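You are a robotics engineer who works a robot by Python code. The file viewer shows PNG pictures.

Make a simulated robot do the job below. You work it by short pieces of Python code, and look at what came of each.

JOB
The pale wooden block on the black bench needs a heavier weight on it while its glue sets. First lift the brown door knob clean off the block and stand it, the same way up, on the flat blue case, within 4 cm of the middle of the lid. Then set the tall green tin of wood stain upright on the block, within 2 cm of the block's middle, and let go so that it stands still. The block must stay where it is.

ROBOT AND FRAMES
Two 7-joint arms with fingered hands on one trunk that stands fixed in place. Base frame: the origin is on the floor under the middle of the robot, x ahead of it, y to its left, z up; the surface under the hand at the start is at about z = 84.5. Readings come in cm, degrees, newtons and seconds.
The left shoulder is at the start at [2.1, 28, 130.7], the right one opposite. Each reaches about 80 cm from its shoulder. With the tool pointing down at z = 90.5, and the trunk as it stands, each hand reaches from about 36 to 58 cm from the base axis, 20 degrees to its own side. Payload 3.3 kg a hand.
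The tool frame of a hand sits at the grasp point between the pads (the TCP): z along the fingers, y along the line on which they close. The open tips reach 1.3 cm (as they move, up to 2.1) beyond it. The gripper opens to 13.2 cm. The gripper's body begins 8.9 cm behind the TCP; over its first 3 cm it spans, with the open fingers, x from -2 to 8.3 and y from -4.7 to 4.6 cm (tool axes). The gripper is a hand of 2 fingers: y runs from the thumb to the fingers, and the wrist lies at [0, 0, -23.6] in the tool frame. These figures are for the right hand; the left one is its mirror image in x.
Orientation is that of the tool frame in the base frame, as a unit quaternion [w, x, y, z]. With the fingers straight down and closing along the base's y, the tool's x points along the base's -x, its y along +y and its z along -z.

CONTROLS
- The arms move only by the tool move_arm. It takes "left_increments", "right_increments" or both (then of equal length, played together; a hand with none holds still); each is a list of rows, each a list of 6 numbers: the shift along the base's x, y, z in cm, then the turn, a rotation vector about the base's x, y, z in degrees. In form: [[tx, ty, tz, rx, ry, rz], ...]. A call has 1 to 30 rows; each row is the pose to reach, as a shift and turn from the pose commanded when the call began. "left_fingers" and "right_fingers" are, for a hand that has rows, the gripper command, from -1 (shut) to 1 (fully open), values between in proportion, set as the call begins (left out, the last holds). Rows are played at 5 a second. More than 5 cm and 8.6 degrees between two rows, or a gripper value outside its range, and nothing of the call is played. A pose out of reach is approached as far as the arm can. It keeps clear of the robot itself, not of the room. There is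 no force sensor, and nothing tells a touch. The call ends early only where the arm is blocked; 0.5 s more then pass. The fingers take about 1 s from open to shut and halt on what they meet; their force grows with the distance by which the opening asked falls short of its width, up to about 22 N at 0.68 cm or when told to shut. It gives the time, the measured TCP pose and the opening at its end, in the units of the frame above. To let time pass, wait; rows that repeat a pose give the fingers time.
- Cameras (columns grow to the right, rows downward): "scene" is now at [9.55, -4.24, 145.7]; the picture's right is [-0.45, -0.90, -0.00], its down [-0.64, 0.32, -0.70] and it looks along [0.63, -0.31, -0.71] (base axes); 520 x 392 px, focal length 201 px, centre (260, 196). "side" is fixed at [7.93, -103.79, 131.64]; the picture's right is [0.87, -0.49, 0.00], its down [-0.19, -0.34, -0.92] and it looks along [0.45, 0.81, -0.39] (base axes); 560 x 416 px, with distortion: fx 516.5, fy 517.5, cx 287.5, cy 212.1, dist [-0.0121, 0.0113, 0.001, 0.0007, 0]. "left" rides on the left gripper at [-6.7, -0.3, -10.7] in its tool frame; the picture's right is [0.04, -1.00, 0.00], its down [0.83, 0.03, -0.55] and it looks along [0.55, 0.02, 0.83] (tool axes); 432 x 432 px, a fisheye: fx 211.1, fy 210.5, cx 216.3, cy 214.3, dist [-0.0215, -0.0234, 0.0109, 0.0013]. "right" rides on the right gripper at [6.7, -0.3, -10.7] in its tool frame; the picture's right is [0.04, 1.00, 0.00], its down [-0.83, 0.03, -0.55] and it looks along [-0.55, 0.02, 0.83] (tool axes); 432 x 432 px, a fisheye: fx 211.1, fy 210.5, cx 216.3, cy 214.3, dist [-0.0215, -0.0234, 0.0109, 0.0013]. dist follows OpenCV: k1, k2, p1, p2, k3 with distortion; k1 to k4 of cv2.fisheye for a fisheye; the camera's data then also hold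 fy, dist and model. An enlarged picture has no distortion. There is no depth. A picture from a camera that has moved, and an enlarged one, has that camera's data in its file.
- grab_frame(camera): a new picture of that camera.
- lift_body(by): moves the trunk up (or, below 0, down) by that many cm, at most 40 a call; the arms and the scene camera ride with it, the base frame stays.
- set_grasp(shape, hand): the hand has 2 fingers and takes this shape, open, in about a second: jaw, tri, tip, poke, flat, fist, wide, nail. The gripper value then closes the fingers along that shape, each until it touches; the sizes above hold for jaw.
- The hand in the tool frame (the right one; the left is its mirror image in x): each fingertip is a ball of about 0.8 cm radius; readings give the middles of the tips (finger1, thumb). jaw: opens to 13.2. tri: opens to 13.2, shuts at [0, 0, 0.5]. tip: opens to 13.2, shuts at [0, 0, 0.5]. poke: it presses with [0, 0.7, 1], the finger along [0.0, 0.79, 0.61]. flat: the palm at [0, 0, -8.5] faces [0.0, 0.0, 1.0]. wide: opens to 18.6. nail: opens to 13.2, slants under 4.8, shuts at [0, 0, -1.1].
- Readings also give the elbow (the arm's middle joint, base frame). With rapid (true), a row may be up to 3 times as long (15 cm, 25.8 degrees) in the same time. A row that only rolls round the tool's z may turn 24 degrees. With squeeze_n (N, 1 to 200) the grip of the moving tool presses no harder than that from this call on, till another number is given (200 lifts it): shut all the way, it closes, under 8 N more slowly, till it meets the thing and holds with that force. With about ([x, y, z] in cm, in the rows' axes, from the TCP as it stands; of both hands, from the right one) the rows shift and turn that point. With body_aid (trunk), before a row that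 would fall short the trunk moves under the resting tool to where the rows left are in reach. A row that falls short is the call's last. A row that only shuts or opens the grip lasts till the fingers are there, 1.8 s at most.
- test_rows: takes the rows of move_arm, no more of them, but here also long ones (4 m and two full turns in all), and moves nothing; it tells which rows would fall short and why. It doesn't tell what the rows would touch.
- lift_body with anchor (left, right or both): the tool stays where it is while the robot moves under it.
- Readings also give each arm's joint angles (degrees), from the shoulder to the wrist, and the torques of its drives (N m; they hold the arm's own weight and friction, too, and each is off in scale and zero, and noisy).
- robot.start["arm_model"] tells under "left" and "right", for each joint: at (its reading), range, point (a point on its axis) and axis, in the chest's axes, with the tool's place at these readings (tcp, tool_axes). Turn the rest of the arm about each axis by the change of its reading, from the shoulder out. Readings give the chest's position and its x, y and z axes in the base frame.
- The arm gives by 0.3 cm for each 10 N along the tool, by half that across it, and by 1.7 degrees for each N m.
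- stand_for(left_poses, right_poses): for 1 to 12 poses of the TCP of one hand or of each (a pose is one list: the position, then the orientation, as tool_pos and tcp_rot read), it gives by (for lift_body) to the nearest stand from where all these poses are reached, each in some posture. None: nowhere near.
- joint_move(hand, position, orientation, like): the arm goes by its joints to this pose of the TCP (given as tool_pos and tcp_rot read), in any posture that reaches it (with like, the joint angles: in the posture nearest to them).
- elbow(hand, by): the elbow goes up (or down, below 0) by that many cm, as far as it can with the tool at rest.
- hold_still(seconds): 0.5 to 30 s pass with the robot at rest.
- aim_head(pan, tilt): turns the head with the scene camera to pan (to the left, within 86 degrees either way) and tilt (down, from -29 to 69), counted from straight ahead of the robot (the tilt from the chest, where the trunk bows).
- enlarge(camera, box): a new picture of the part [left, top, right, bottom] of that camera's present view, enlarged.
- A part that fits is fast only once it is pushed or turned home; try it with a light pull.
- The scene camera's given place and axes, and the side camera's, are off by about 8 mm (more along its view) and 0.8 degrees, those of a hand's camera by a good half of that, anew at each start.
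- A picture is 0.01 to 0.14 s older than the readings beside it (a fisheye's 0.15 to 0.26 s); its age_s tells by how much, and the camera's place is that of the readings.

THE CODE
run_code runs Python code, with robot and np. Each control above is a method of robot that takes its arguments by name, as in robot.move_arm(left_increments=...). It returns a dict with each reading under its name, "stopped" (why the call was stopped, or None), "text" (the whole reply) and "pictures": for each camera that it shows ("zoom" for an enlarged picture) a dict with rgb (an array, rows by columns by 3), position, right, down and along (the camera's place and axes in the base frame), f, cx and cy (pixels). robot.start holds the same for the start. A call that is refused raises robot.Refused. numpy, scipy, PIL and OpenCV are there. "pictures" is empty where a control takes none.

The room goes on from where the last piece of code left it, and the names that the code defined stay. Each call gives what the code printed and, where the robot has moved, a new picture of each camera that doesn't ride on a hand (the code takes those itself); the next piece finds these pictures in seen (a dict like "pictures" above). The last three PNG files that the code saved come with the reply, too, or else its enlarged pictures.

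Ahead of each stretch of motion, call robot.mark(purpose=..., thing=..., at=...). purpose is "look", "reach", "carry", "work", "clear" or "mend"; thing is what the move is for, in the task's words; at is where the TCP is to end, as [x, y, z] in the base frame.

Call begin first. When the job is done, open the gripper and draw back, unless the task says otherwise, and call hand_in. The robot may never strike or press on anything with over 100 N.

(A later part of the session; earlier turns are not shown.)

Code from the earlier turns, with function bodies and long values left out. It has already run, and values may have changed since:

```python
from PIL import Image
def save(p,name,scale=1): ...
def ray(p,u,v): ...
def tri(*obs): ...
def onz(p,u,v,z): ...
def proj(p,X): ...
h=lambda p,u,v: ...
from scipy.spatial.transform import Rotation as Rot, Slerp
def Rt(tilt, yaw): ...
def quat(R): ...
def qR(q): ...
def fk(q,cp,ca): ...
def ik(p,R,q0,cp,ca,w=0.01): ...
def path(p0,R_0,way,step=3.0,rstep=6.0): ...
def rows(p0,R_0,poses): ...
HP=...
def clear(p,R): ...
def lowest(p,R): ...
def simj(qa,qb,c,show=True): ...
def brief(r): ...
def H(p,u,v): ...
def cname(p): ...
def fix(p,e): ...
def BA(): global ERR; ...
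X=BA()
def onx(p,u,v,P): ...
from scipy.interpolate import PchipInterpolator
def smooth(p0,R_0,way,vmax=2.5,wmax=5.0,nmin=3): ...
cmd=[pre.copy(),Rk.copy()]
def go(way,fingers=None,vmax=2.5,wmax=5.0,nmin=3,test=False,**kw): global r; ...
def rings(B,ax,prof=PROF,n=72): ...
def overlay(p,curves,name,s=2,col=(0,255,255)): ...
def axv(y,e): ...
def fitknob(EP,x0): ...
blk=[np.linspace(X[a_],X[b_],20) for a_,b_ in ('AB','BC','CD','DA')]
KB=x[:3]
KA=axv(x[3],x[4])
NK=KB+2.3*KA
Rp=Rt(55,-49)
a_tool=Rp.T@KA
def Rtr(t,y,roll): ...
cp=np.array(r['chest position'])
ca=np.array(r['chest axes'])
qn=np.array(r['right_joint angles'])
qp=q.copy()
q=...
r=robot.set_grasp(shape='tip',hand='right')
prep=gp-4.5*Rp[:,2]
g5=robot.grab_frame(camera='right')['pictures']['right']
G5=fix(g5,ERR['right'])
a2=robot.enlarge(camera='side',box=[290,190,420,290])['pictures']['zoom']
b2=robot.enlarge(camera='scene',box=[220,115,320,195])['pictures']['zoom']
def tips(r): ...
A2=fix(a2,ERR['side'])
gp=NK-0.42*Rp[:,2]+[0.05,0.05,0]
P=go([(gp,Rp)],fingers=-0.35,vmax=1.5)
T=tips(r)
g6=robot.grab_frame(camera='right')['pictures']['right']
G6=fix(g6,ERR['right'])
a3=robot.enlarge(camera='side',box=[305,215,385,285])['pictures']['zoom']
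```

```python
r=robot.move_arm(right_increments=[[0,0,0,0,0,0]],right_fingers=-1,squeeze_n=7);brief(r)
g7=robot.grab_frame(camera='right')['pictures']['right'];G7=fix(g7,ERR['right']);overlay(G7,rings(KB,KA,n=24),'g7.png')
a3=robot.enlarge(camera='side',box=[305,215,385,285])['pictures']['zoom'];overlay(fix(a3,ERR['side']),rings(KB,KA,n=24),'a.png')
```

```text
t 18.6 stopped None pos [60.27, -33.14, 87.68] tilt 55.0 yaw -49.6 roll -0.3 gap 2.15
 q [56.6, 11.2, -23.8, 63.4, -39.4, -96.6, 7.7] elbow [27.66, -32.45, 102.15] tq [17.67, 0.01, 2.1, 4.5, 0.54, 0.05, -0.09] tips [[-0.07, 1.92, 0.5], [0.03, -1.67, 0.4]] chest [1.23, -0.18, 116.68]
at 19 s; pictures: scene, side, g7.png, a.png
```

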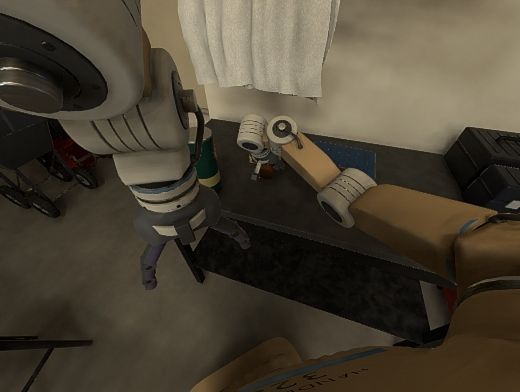

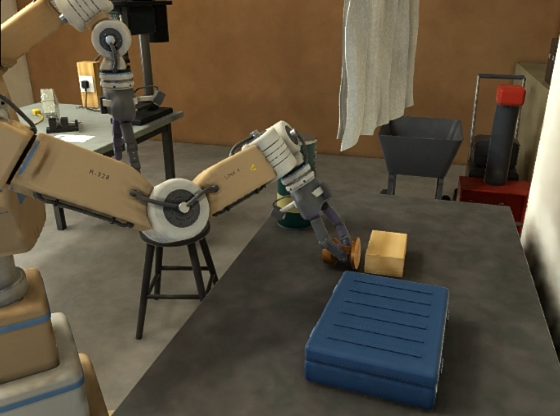

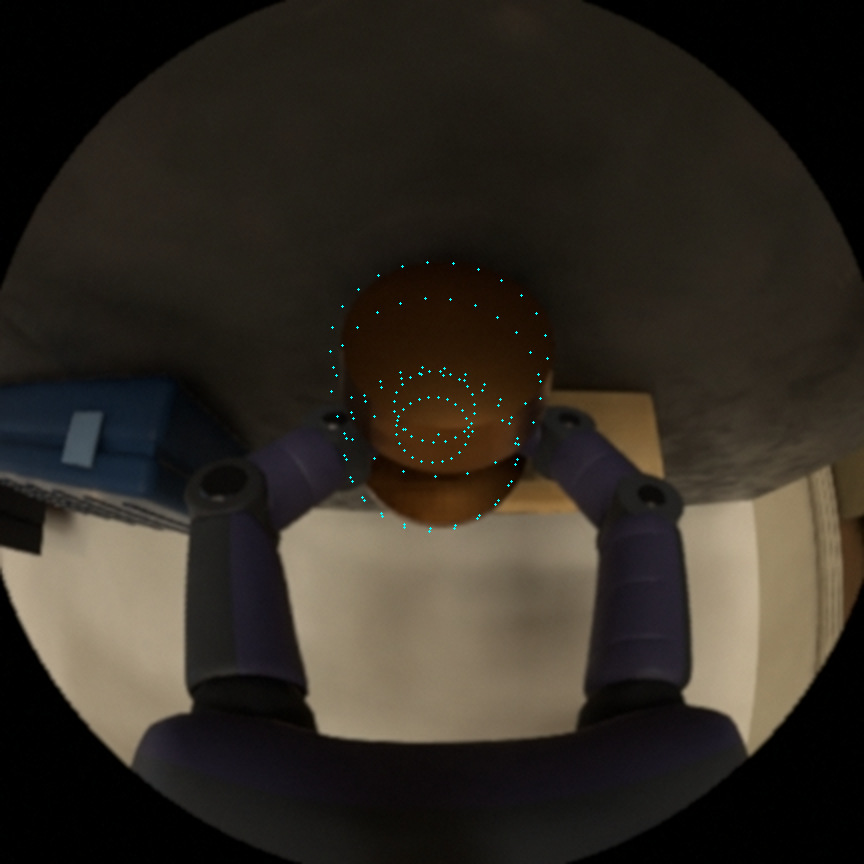

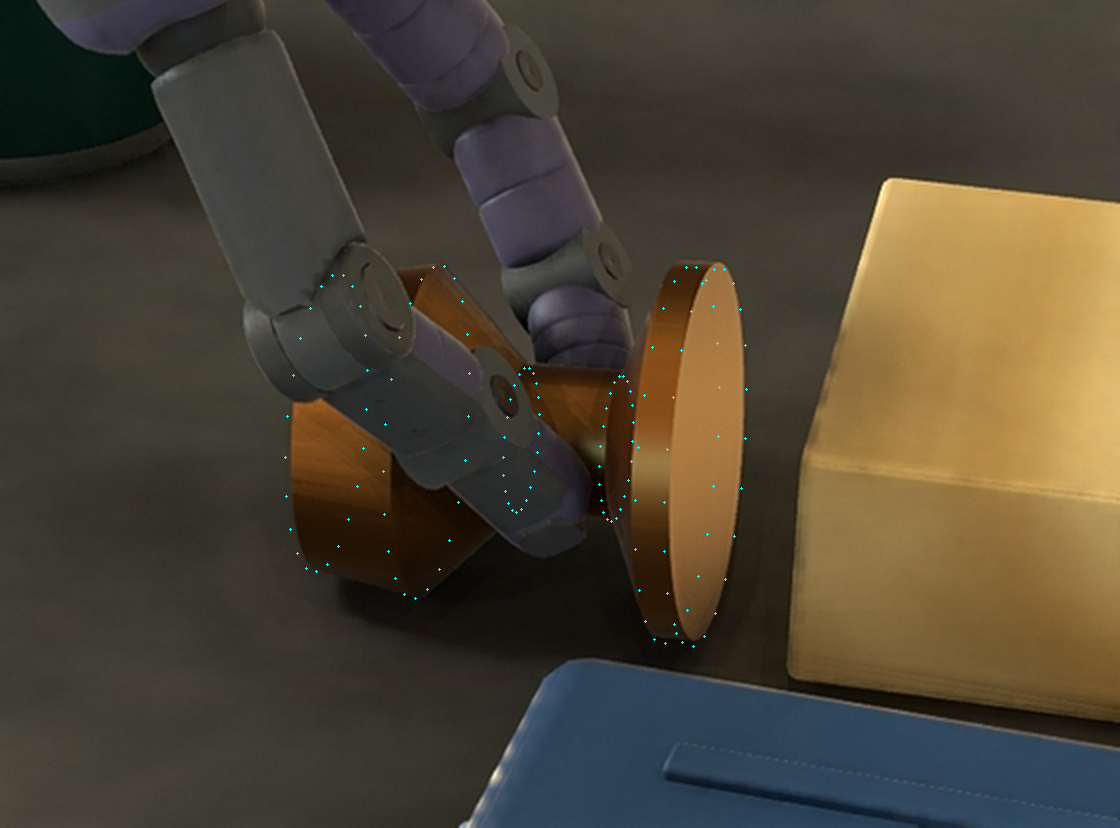

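```python
def smoothp(W,vmax=2.5,wmax=6.0,nmin=3):
    # W: rows of x,y,z,tilt,yaw,roll
    W=np.array(W,float)
    Rs_=[Rtr(*w[3:]) for w in W]
    da=[np.degrees(Rot.from_matrix(Rs_[i+1]@Rs_[i].T).magnitude()) for i in range(len(W)-1)]
    d=np.maximum(np.linalg.norm(np.diff(W[:,:3],axis=0),axis=1)/vmax,np.array(da)/wmax)
    s=np.r_[0,np.cumsum(d)];f=PchipInterpolator(s,W)
    ra,rb=min(2.5,s[-1]*0.35),min(3.5,s[-1]*0.45)
    n=int(max(nmin,np.ceil(s[-1]+(ra+rb)/2)));n=min(n,30)
    tt=np.linspace(0,1,401);v=np.minimum(1,np.minimum(tt/(ra/n),(1-tt)/(rb/n)));cu=np.r_[0,np.cumsum((v[1:]+v[:-1])/2)];cu/=cu[-1]
    Y=[f(np.interp(i/n,tt,cu)*s[-1]) for i in range(1,n+1)]
    return [(y[:3],Rtr(*y[3:])) for y in Y]
cw=np.r_[cmd[0],55,-49,0]
def gop(way,fingers=None,vmax=2.5,wmax=6.0,nmin=3,test=False,**kw):
    global r,cw
    P=smoothp([cw]+list(way),vmax,wmax,nmin);rw=rows(cmd[0],cmd[1],P)
    Q=[(cmd[0],cmd[1])]+P
    print(len(P),'rows; towel clr %.1f, lowest %.1f, max step %.1f cm %.1f deg'%(min(clear(*x) for x in P),min(lowest(*x) for x in P),max(np.linalg.norm(Q[i+1][0]-Q[i][0]) for i in range(len(P))),max(np.degrees(Rot.from_matrix(Q[i+1][1]@Q[i][1].T).magnitude()) for i in range(len(P)))))
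    if test:
        print(robot.test_rows(right_increments=rw)['text']);return P
    if fingers is not None: kw['right_fingers']=fingers
    r=robot.move_arm(right_increments=rw,**kw);cmd[0],cmd[1]=P[-1];cw=np.array(way[-1],float);brief(r);return P
robot.mark(purpose='mend',thing='brown door knob',at=[50.6,-56.3,93.0])
P=gop([[59.3,-32.6,90.8,55,-49,0]],vmax=1.0)
g8=robot.grab_frame(camera='right')['pictures']['right'];G8=fix(g8,ERR['right'])
def held(r,Bt,at):
    R=qR(r['right_tcp_rot']);return np.array(r['right_tool_pos'])+R@Bt,R@at
Bt=np.array([0,0.1,0.42])-2.3*a_tool
overlay(G8,rings(*held(r,Bt,a_tool),n=24),'g8.png')
a4=robot.enlarge(camera='side',box=[295,195,385,275])['pictures']['zoom'];overlay(fix(a4,ERR['side']),rings(*held(r,Bt,a_tool),n=24),'a.png')
```

```text
5 rows; towel clr 9.9, lowest 86.8, max step 0.9 cm 0.0 deg
t 20.1 stopped None pos [59.35, -32.72, 90.93] tilt 55.2 yaw -49.2 roll -0.1 gap 0.92
 q [56.1, 8.8, -17.4, 69.4, -41.6, -104.2, 5.0] elbow [27.68, -31.69, 102.21] tq [17.35, 0.19, 1.68, 4.18, 0.5, 0.08, -0.02] tips [[0.03, 0.92, 0.32], [-0.02, -0.93, 0.35]] chest [1.23, -0.17, 116.68]
at 20 s; pictures: scene, side, g8.png, a.png
```

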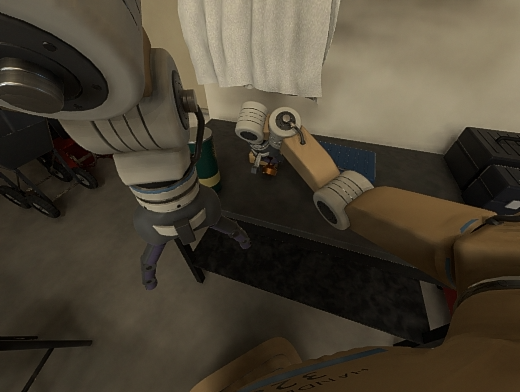

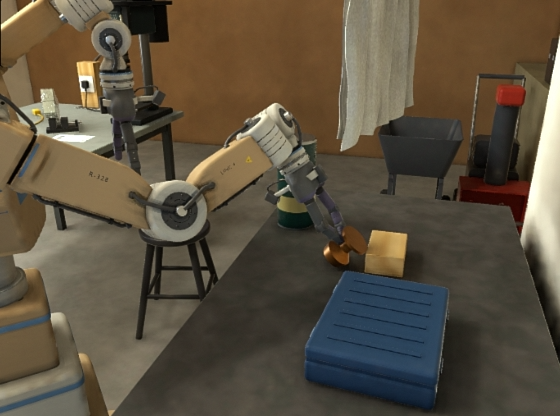

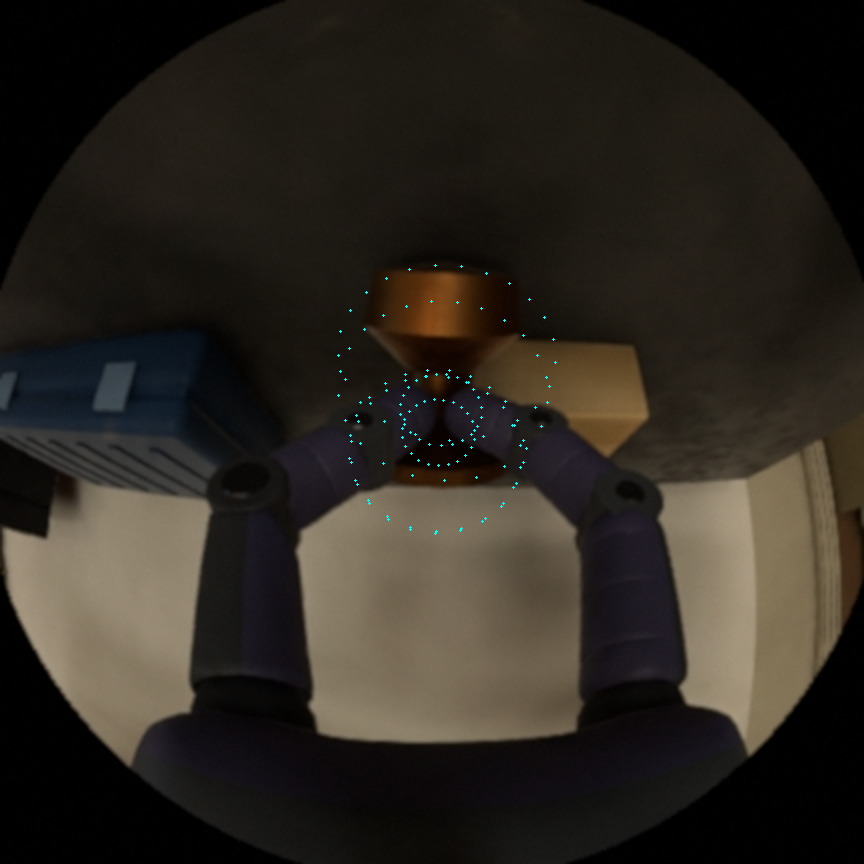

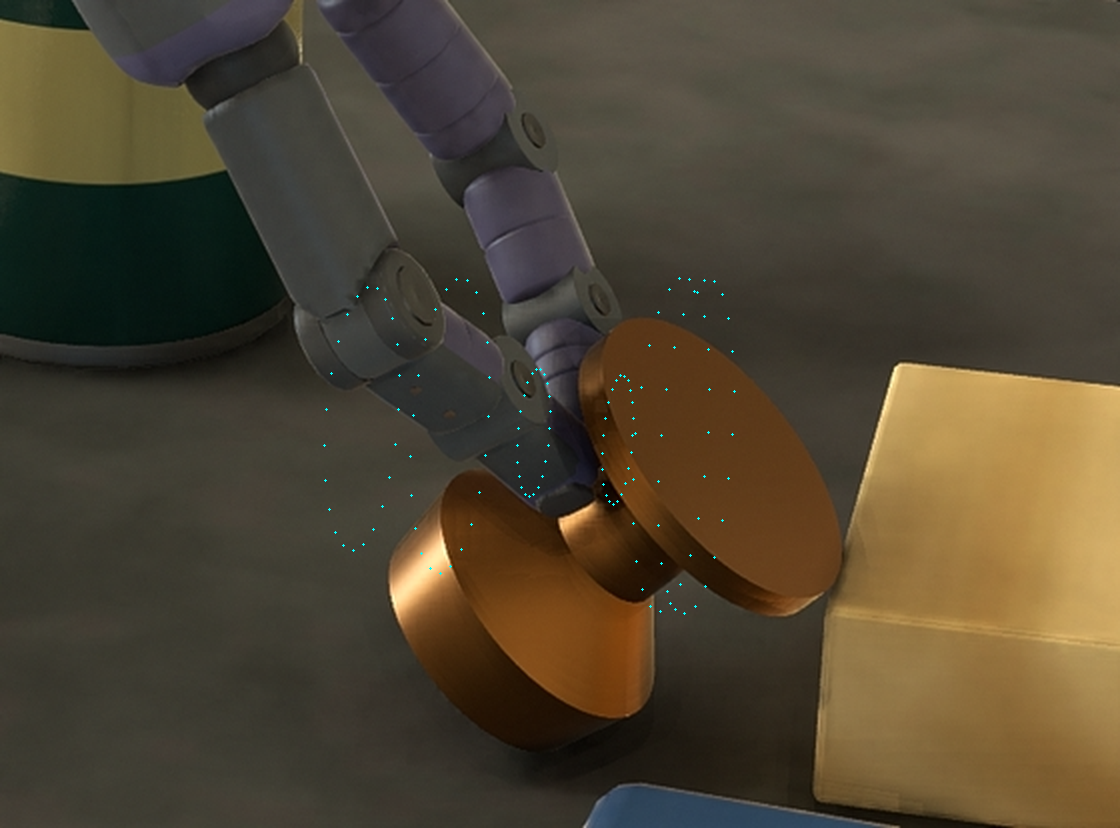

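```python
g9=robot.grab_frame(camera='right')['pictures']['right'];save(g9,'g9.png',2)
a5=robot.enlarge(camera='side',box=[305,205,395,285])['pictures']['zoom'];save(a5,'a.png',2)
b5=robot.enlarge(camera='scene',box=[235,130,305,190])['pictures']['zoom'];save(b5,'b.png',2)
```

```text
at 20 s; pictures: g9.png, a.png, b.png
```

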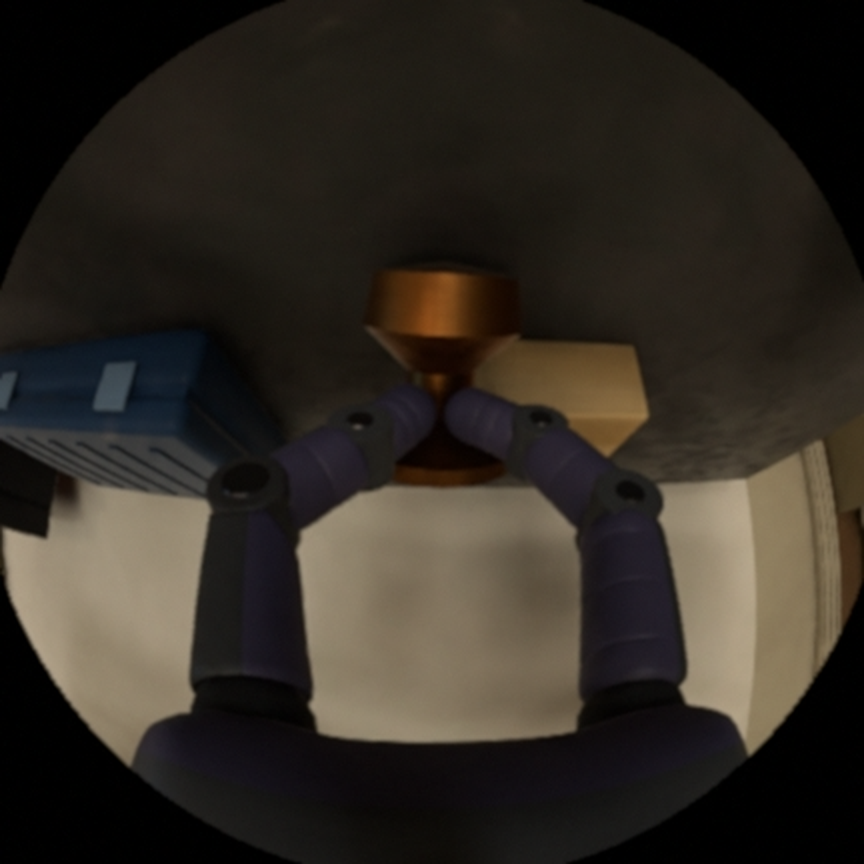

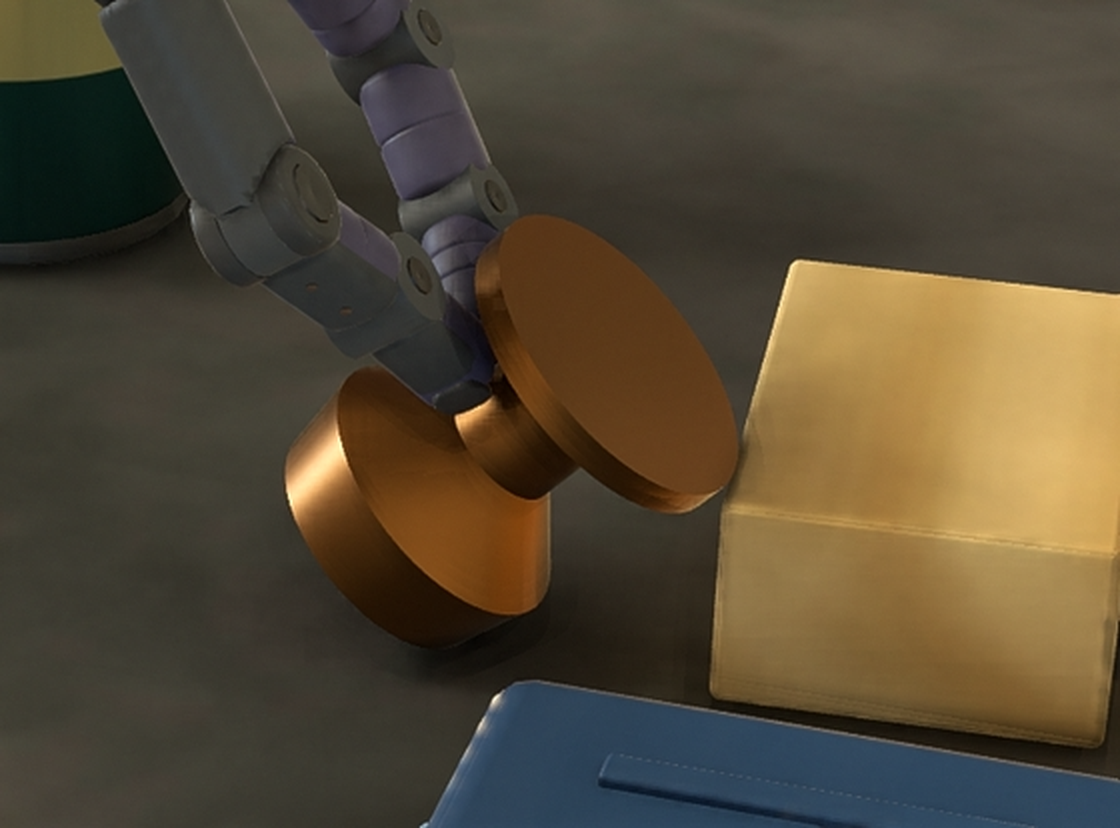

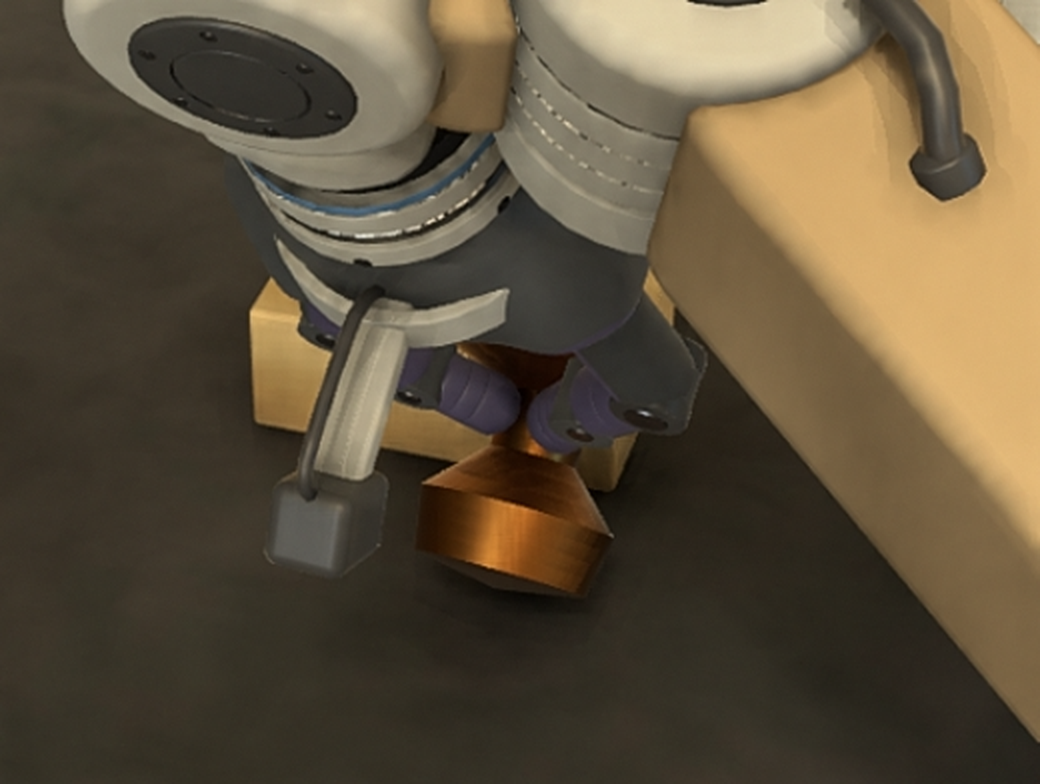

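```python
A5=fix(a5,ERR['side']);B5=fix(b5,ERR['scene']);G9=fix(g9,ERR['right'])
EP=[(A5,0,540,214),(A5,0,650,280),(A5,0,738,440),(A5,0,700,495),(A5,0,570,415),(A5,0,498,275),
    (A5,1,477,285),(A5,1,680,514),(A5,1,560,445),(A5,4,337,410),(A5,4,370,366),(A5,4,420,565),(A5,4,510,615),(A5,4,549,570),(A5,5,286,480),(A5,5,340,590),(A5,5,430,648),(A5,3,455,420),(A5,3,525,499),
    (B5,4,421,485),(B5,4,613,538),(B5,4,520,504),(B5,5,417,548),(B5,5,587,597),
    (G9,4,366,326),(G9,4,522,335),(G9,5,375,270),(G9,5,517,279),(G9,0,445,486)]
x=fitknob(EP,np.r_[62.0,-35.3,90.8,np.radians(131),np.radians(-47)])
KB=x[:3];KA=axv(x[3],x[4]);NK=KB+2.3*KA;print(KB.round(2),np.degrees(x[3:]).round(1),'neck',NK.round(2),'top',(KB+6.22*KA).round(2))
RG=rings(KB,KA);print('lowest',[c[np.argmin(c[:,2])].round(2) for c in (RG[0],RG[1],RG[4],RG[5])])
nb=np.array([-0.707,0.707,0]);print('rim to block face',[((c-X['B'])@nb).min().round(2) for c in (RG[0],RG[1])],'neck',((NK-X['B'])@nb).round(2))
Rn=qR(r['right_tcp_rot']);print('neck in tool',(Rn.T@(NK-np.array(r['right_tool_pos']))).round(2),'axis in tool',(Rn.T@KA).round(2))
overlay(A5,rings(KB,KA,n=40)+blk,'a.png');overlay(B5,rings(KB,KA,n=40)+blk,'b.png');overlay(G9,rings(KB,KA,n=30),'g9.png')
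```

```text
rms px 2.49
[ 61.35 -34.99  90.66] [129.3 -46.5] neck [ 60.35 -33.76  88.99] top [ 58.65 -31.68  86.14]
lowest [array([ 62.76, -36.65,  88.59]), array([ 62.56, -36.41,  88.27]), array([ 60.63, -34.05,  85.51]), array([ 59.78, -33.01,  84.48])]
rim to block face [np.float64(-0.18), np.float64(0.13)] neck 3.58
neck in tool [-0.08  0.08  2.42] axis in tool [0.98 0.02 0.2 ]
at 20 s; pictures: a.png, b.png, g9.png
```

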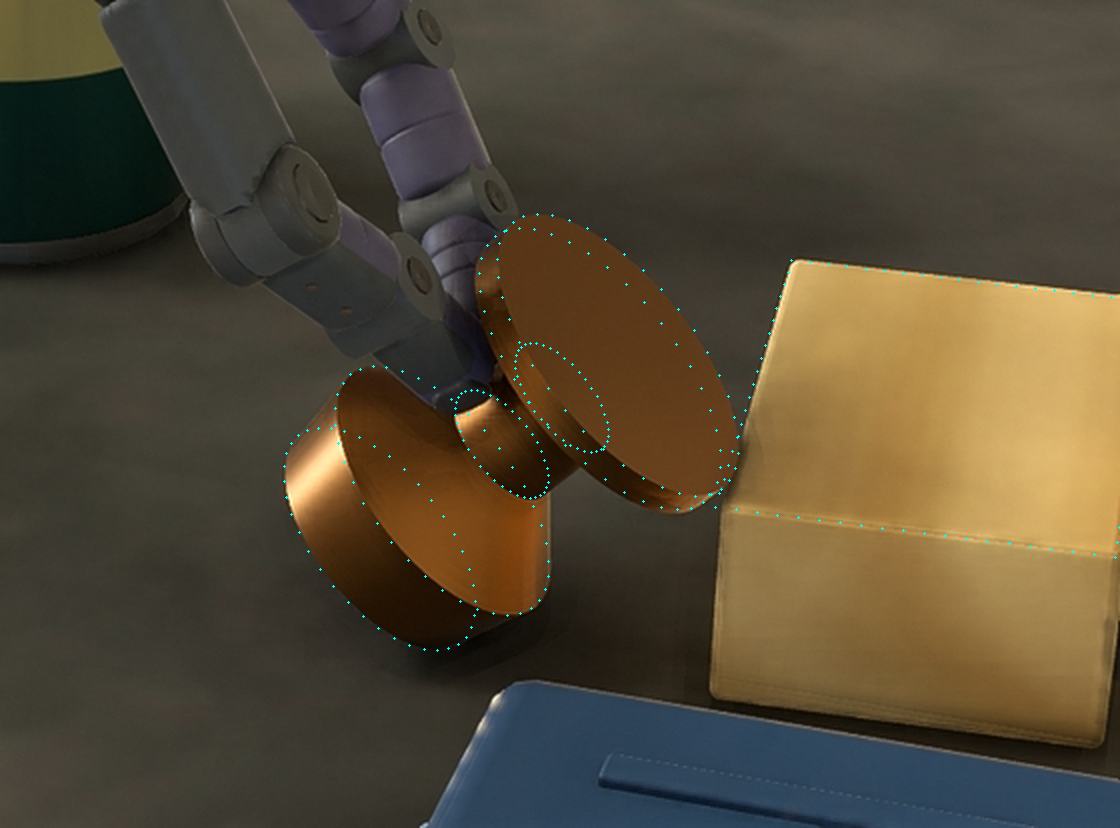

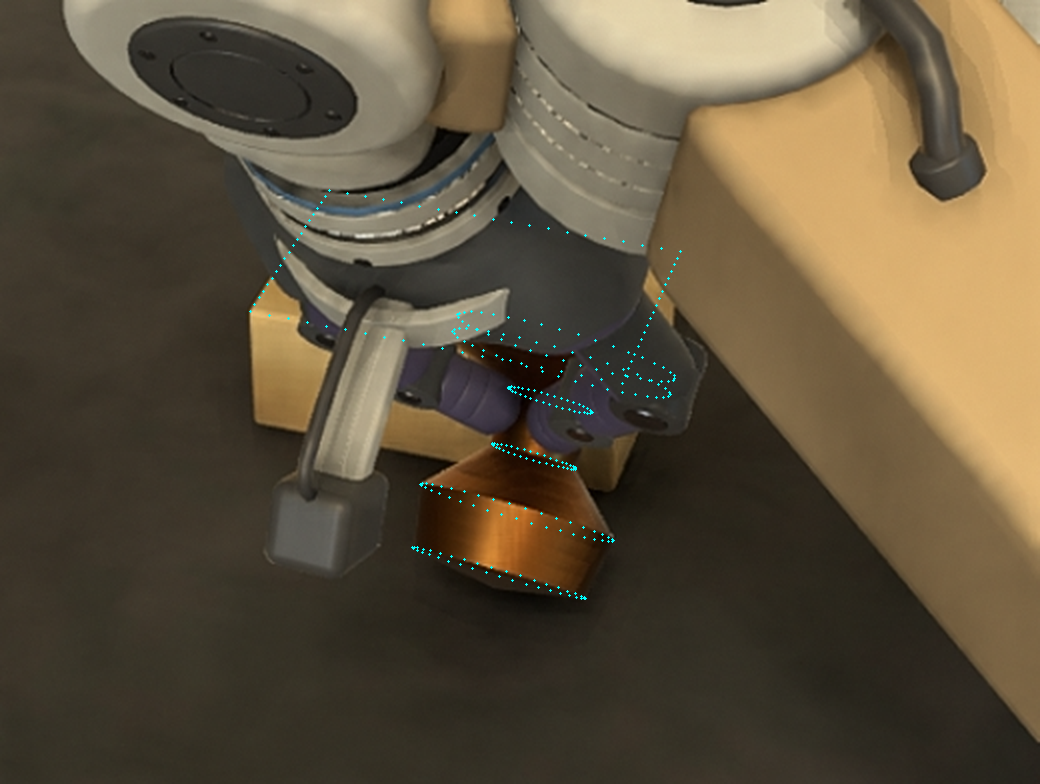

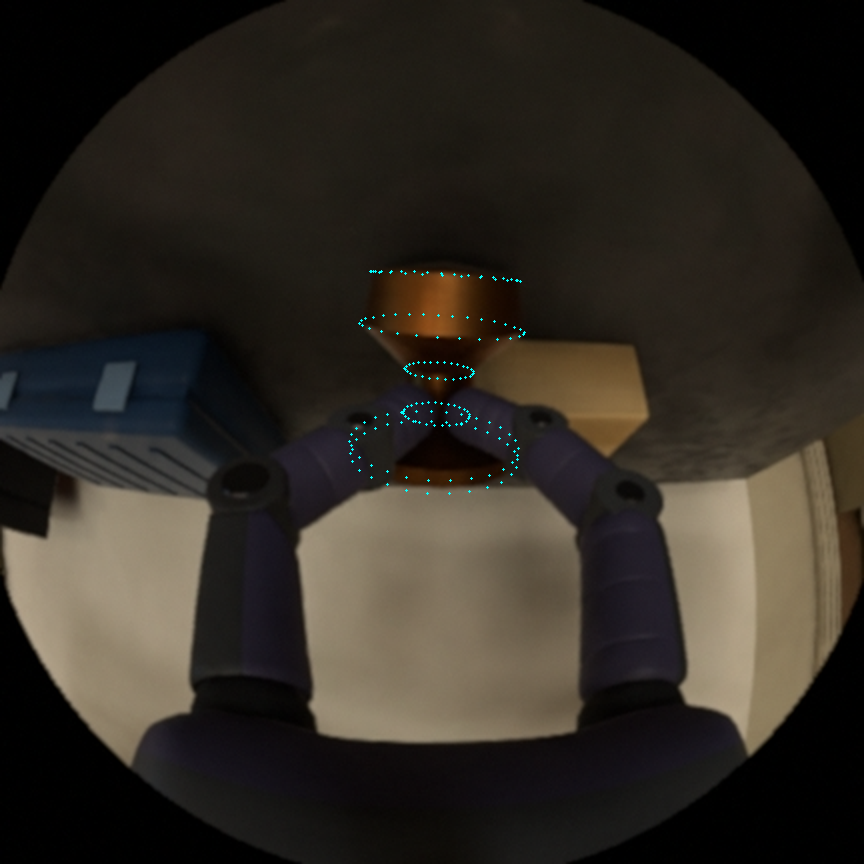

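```python
Pn=np.array(r['right_tool_pos'])
def intool(u,v,xp):
    o,d=ray(G9,u/2,v/2);o=Rn.T@(o-Pn);d=Rn.T@d;return (o+d*(xp-o[0])/d[0]).round(2)
for nm,L in [('shut',[(408,408,0),(360,418,1.0),(251,480,1.15),(462,410,0),(524,418,1.0),(611,490,1.15)]),
             ('4.1',[(296,419,1.0),(187,487,1.15),(596,422,1.0),(671,501,1.15)]),
             ('neck',[(331,419,1.0),(224,477,1.15),(569,418,1.0),(651,494,1.15)]),
             ('8.8',[(270,407,0),(232,421,1.0),(152,511,1.15),(604,419,0),(658,431,1.0),(709,515,1.15)]),
             ('open',[(212,404,0),(186,420,1.0),(171,496,1.15),(654,420,0),(684,438,1.0),(703,511,1.15)]),
             ('base',[(252,700,0),(628,700,0),(440,742,2.0)])]:
    print(nm,[intool(*l)[1:].tolist() for l in L])
f1=robot.enlarge(camera='right',box=[90,150,350,380])['pictures']['zoom']
im=Image.fromarray((255*(f1['rgb']/255.)**0.55).astype(np.uint8)).resize((864,864),Image.LANCZOS);im.save('f1.png')
```

```text
shut [[-0.88, 1.03], [-2.02, -1.2], [-3.99, -3.97], [0.8, 1.01], [2.25, -0.95], [3.64, -3.98]]
4.1 [[-3.7, -1.34], [-5.45, -4.37], [4.32, -1.01], [5.06, -4.4]]
neck [[-2.76, -1.29], [-4.67, -3.94], [3.55, -0.86], [4.62, -4.15]]
8.8 [[-5.36, 0.88], [-5.51, -1.52], [-5.99, -5.21], [5.52, 0.8], [6.23, -1.36], [5.92, -4.93]]
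open [[-7.64, 1.01], [-7.03, -1.53], [-5.73, -4.7], [7.57, 0.88], [7.03, -1.68], [5.82, -4.79]]
base [[-3.1, -8.27], [3.18, -8.28], [-0.15, -9.13]]
at 20 s; pictures: f1.png
```

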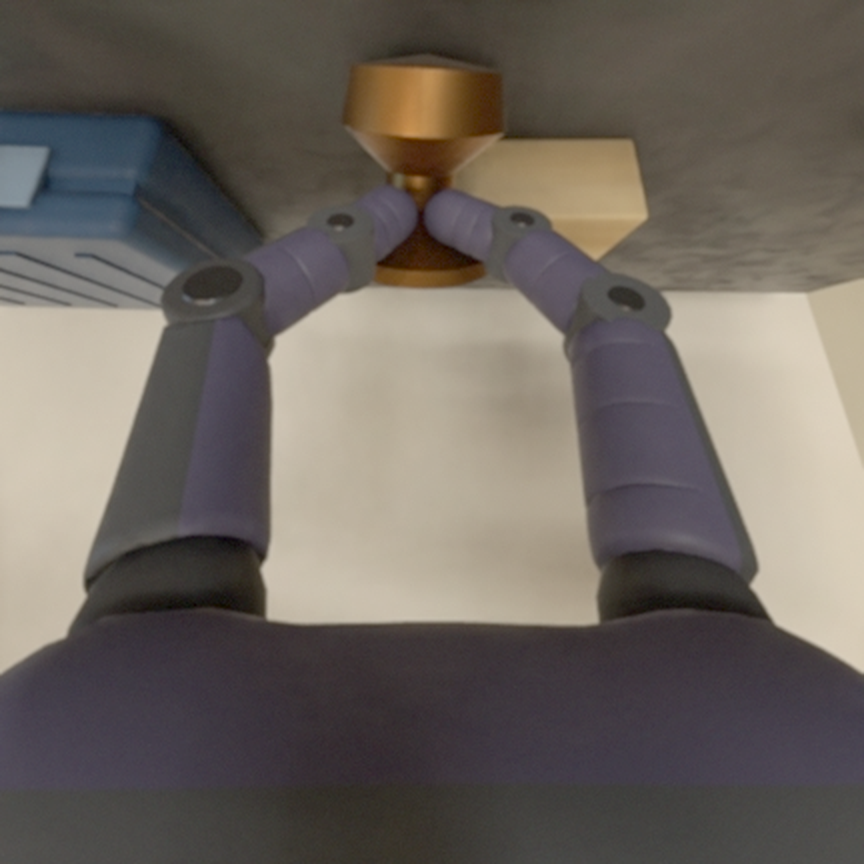

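```python
Rc=Rt(46,-50)
gc=NK+1.8*Rc[:,2]-[0.08,-0.05,0.03]
print(gc)
robot.mark(purpose='mend',thing='brown door knob',at=[float(v) for v in gc])
# first row holds while the tips part
P=[(cmd[0],cmd[1])]+smoothp([cw,np.r_[gc,46,-50,0]],1.0,3.0)
r=robot.move_arm(right_increments=rows(cmd[0],cmd[1],P),right_fingers=-0.28);cmd[0],cmd[1]=P[-1];cw=np.r_[gc,46,-50,0];brief(r)
Rn=qR(r['right_tcp_rot']);print('neck in tool',(Rn.T@(NK-np.array(r['right_tool_pos']))).round(2),'axis in tool',(Rn.T@KA).round(2))
g10=robot.grab_frame(camera='right')['pictures']['right'];overlay(fix(g10,ERR['right']),rings(KB,KA,n=24),'g.png')
a6=robot.enlarge(camera='side',box=[305,205,395,285])['pictures']['zoom'];overlay(fix(a6,ERR['side']),rings(KB,KA,n=24),'a.png')
```

```text
[ 61.07602824 -34.67125257  87.66307848]
t 22.6 stopped None pos [61.17, -34.75, 87.79] tilt 45.9 yaw -50.0 roll -0.1 gap 4.67
 q [57.5, 16.2, -37.8, 65.6, -35.9, -92.7, 14.7] elbow [27.27, -34.3, 102.57] tq [16.31, 0.73, 3.79, 4.01, 0.5, -0.03, -0.04] tips [[0.05, 3.27, 0.39], [0.03, -3.2, 0.42]] chest [1.22, -0.18, 116.68]
neck in tool [ 0.09  0.01 -1.75] axis in tool [1.   0.01 0.04]
at 23 s; pictures: scene, side, g.png, a.png
```

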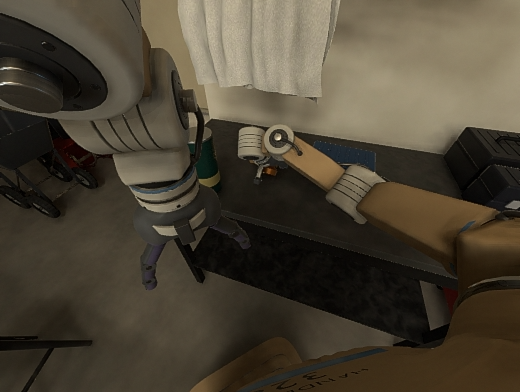

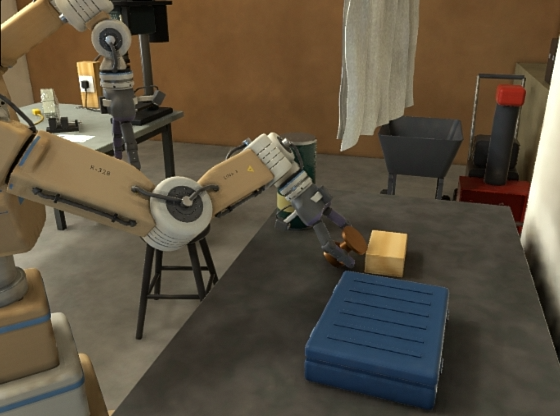

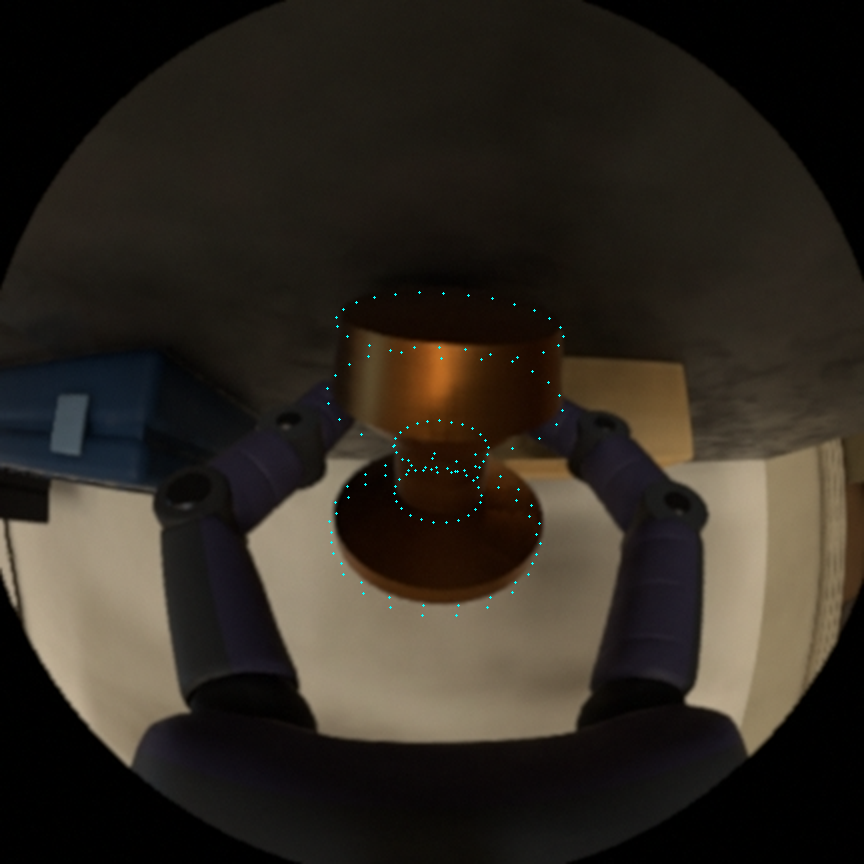

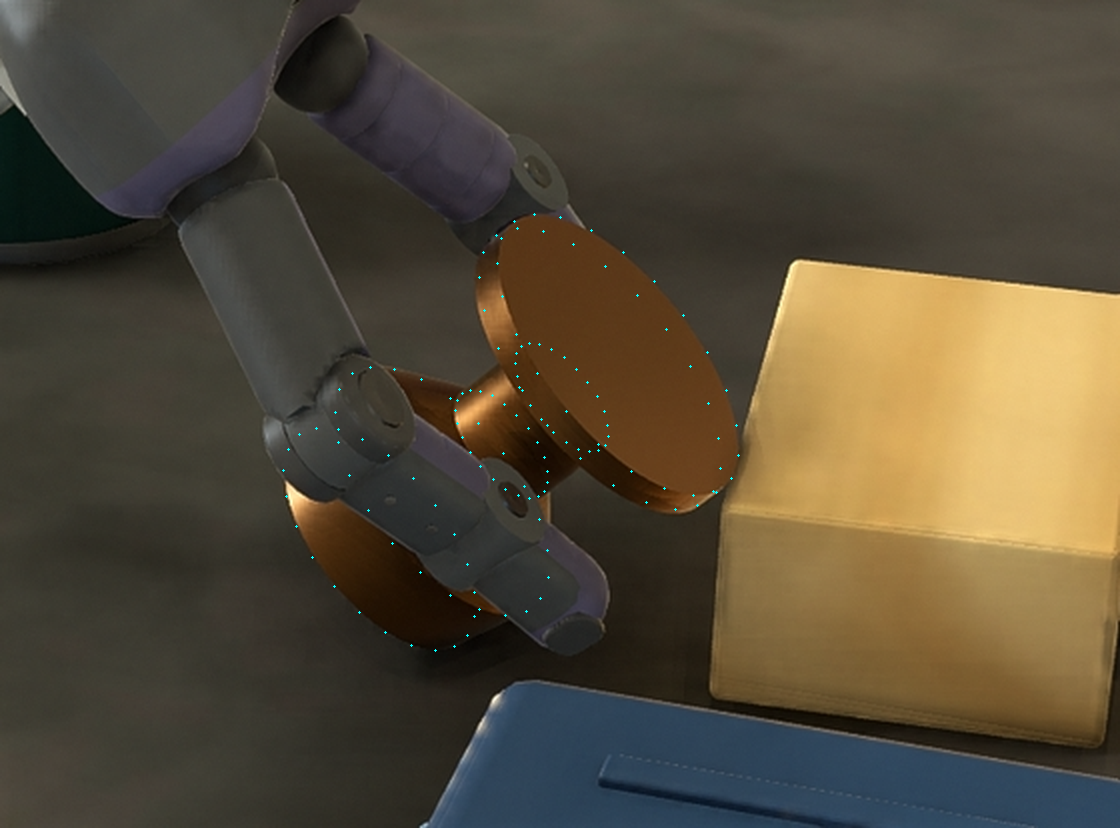

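```python
r=robot.move_arm(right_increments=[[0,0,0,0,0,0]],right_fingers=-1,squeeze_n=12);brief(r)
g11=robot.grab_frame(camera='right')['pictures']['right'];overlay(fix(g11,ERR['right']),rings(KB,KA,n=24),'g.png')
a6=robot.enlarge(camera='side',box=[305,205,395,285])['pictures']['zoom'];overlay(fix(a6,ERR['side']),rings(KB,KA,n=24),'a.png')
```

```text
t 24.7 stopped None pos [61.07, -34.85, 87.62] tilt 46.0 yaw -49.8 roll -0.0 gap 0.01
 q [57.4, 16.3, -37.8, 65.7, -35.9, -92.6, 14.7] elbow [27.27, -34.3, 102.57] tq [16.58, 1.01, 3.45, 3.83, 0.61, -0.02, -0.07] tips [[-0.01, 0.72, 0.48], [0.04, -0.5, 0.47]] chest [1.22, -0.18, 116.68]
at 25 s; pictures: scene, side, g.png, a.png
```

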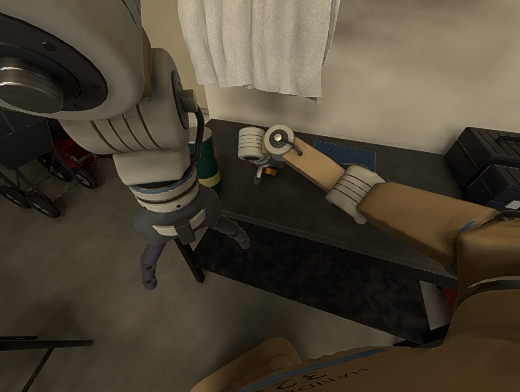

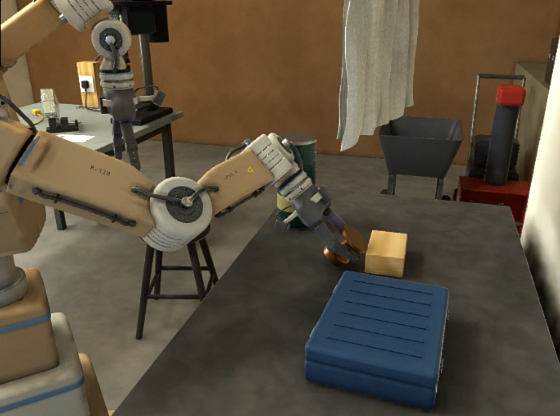

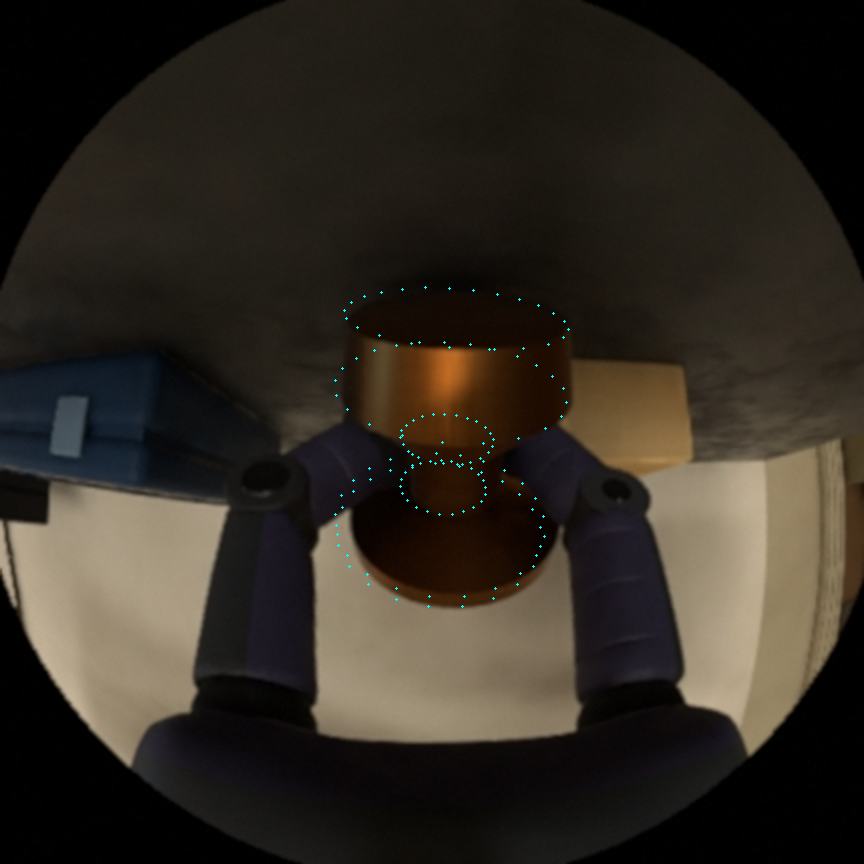

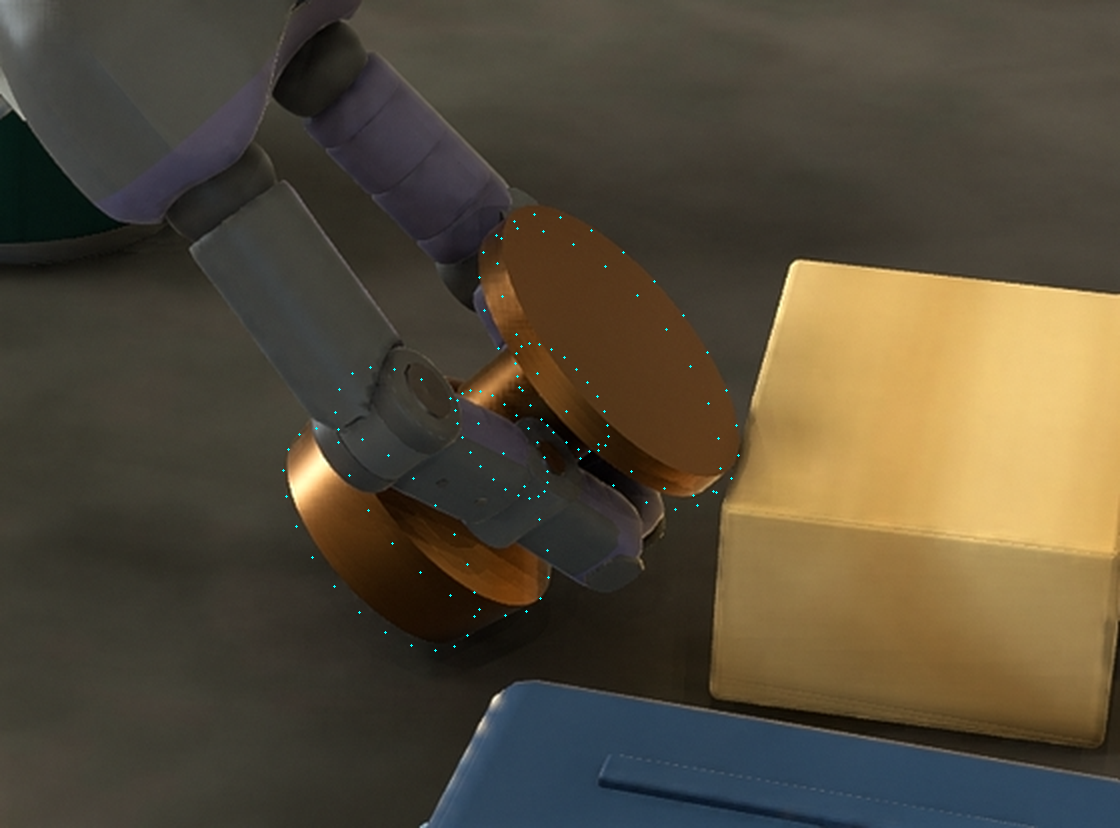

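```python
HP[-1]=([7.2,0,-11.3],2.4)
L1=[58.8,-33.3,92.0,46,-48,0]
WAY=[[54.5,-36.5,94.5,46,-40,15],[49.5,-43,95.5,46,-30,55],[46.5,-50,96,45,-22,105],[48,-55.5,96,40,-20,150],[52.2,-56.9,95.2,33,-20,180]]
P=smoothp([cw,L1]+WAY,4,8.4)
print(len(P),robot.test_rows(right_increments=rows(cmd[0],cmd[1],P))['text'])
q=np.array(r['right_joint angles'])
for p,R in P[::2]+[P[-1]]:
    q,e=ik(p,R,q,cp,ca);print(p.round(1),q.round(0),round(e,2),fk(q,cp,ca)[2][3].round(0),'clr %.1f'%clear(p,R))
```

```text
24 every row is in reach
right fingertips at the last pose, as now bent (base frame): [[52.3, -57.7, 94.9], [52.8, -56.6, 94.9]]
[ 60.8 -34.2  88.5] [ 58.  16. -37.  65. -36. -93.  14.] 0.0 [ 28. -34. 103.] clr 11.9
[ 57.5 -33.9  93.1] [  50.   14.  -23.   85.  -38. -106.    5.] 0.02 [ 26. -34. 100.] clr 10.6
[ 52.8 -38.3  94.9] [  36.   15.   -4.  107.  -34. -108.    1.] 0.02 [ 21. -35.  95.] clr 8.3
[ 50.4 -41.5  95.4] [  30.   13.    8.  116.  -28. -106.    2.] 0.01 [ 18. -35.  93.] clr 7.6
[ 48.7 -44.4  95.6] [  28.    9.   18.  120.  -22. -104.    2.] 0.01 [ 17. -34.  92.] clr 7.1
[ 47.3 -47.1  95.9] [  28.    5.   27.  122.  -16. -103.    2.] 0.01 [ 18. -32.  92.] clr 8.6
[ 46.5 -49.6  96. ] [  30.    3.   34.  121.  -10. -102.    6.] 0.0 [ 18. -31.  92.] clr 8.6
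[ 46.7 -52.   96. ] [  32.    3.   39.  118.   -5. -100.   13.] 0.0 [ 19. -31.  93.] clr 7.4
[ 47.3 -54.3  96. ] [ 35.   3.  42. 115.   1. -97.  20.] 0.0 [ 20. -32.  93.] clr 8.0
[ 48.2 -55.7  96. ] [ 37.   3.  44. 112.   7. -93.  28.] 0.0 [ 21. -31.  94.] clr 9.7
[ 50.3 -56.6  95.6] [ 40.  -0.  47. 107.  12. -85.  35.] 0.0 [ 22. -30.  95.] clr 11.3
[ 52.  -56.9  95.2] [ 43.  -3.  50. 104.  14. -80.  37.] 0.0 [ 23. -28.  96.] clr 12.1
[ 52.2 -56.9  95.2] [ 44.  -4.  51. 104.  14. -79.  38.] 0.0 [ 23. -28.  96.] clr 12.2
at 25 s; pictures: scene, side
```

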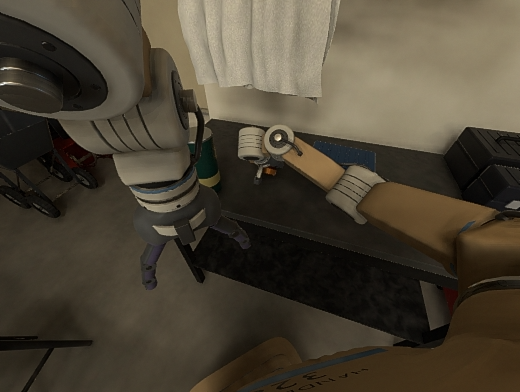

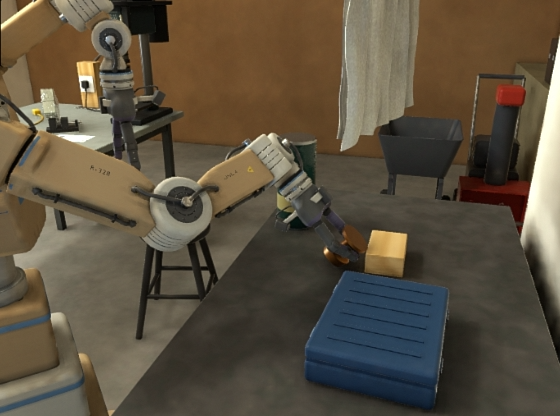

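```python
robot.mark(purpose='mend',thing='brown door knob',at=[52.4,-56.9,92.5])
P=gop([[59.0,-33.3,91.3,46,-49,0]],vmax=1.2)
g12=robot.grab_frame(camera='right')['pictures']['right'];save(g12,'g.png',2)
a7=robot.enlarge(camera='side',box=[290,190,390,280])['pictures']['zoom'];save(a7,'a.png',2)
```

```text
6 rows; towel clr 11.4, lowest 86.7, max step 1.0 cm 0.2 deg
t 26.4 stopped None pos [59.03, -33.36, 91.23] tilt 46.0 yaw -49.0 roll 0.1 gap 0.01
 q [53.8, 13.8, -28.2, 76.7, -39.6, -103.6, 10.9] elbow [26.76, -33.41, 101.09] tq [17.04, 0.51, 3.05, 4.34, 0.57, -0.1, -0.01] tips [[-0.01, 0.72, 0.48], [0.02, -0.46, 0.53]] chest [1.24, -0.19, 116.68]
at 26 s; pictures: scene, side, g.png, a.png
```

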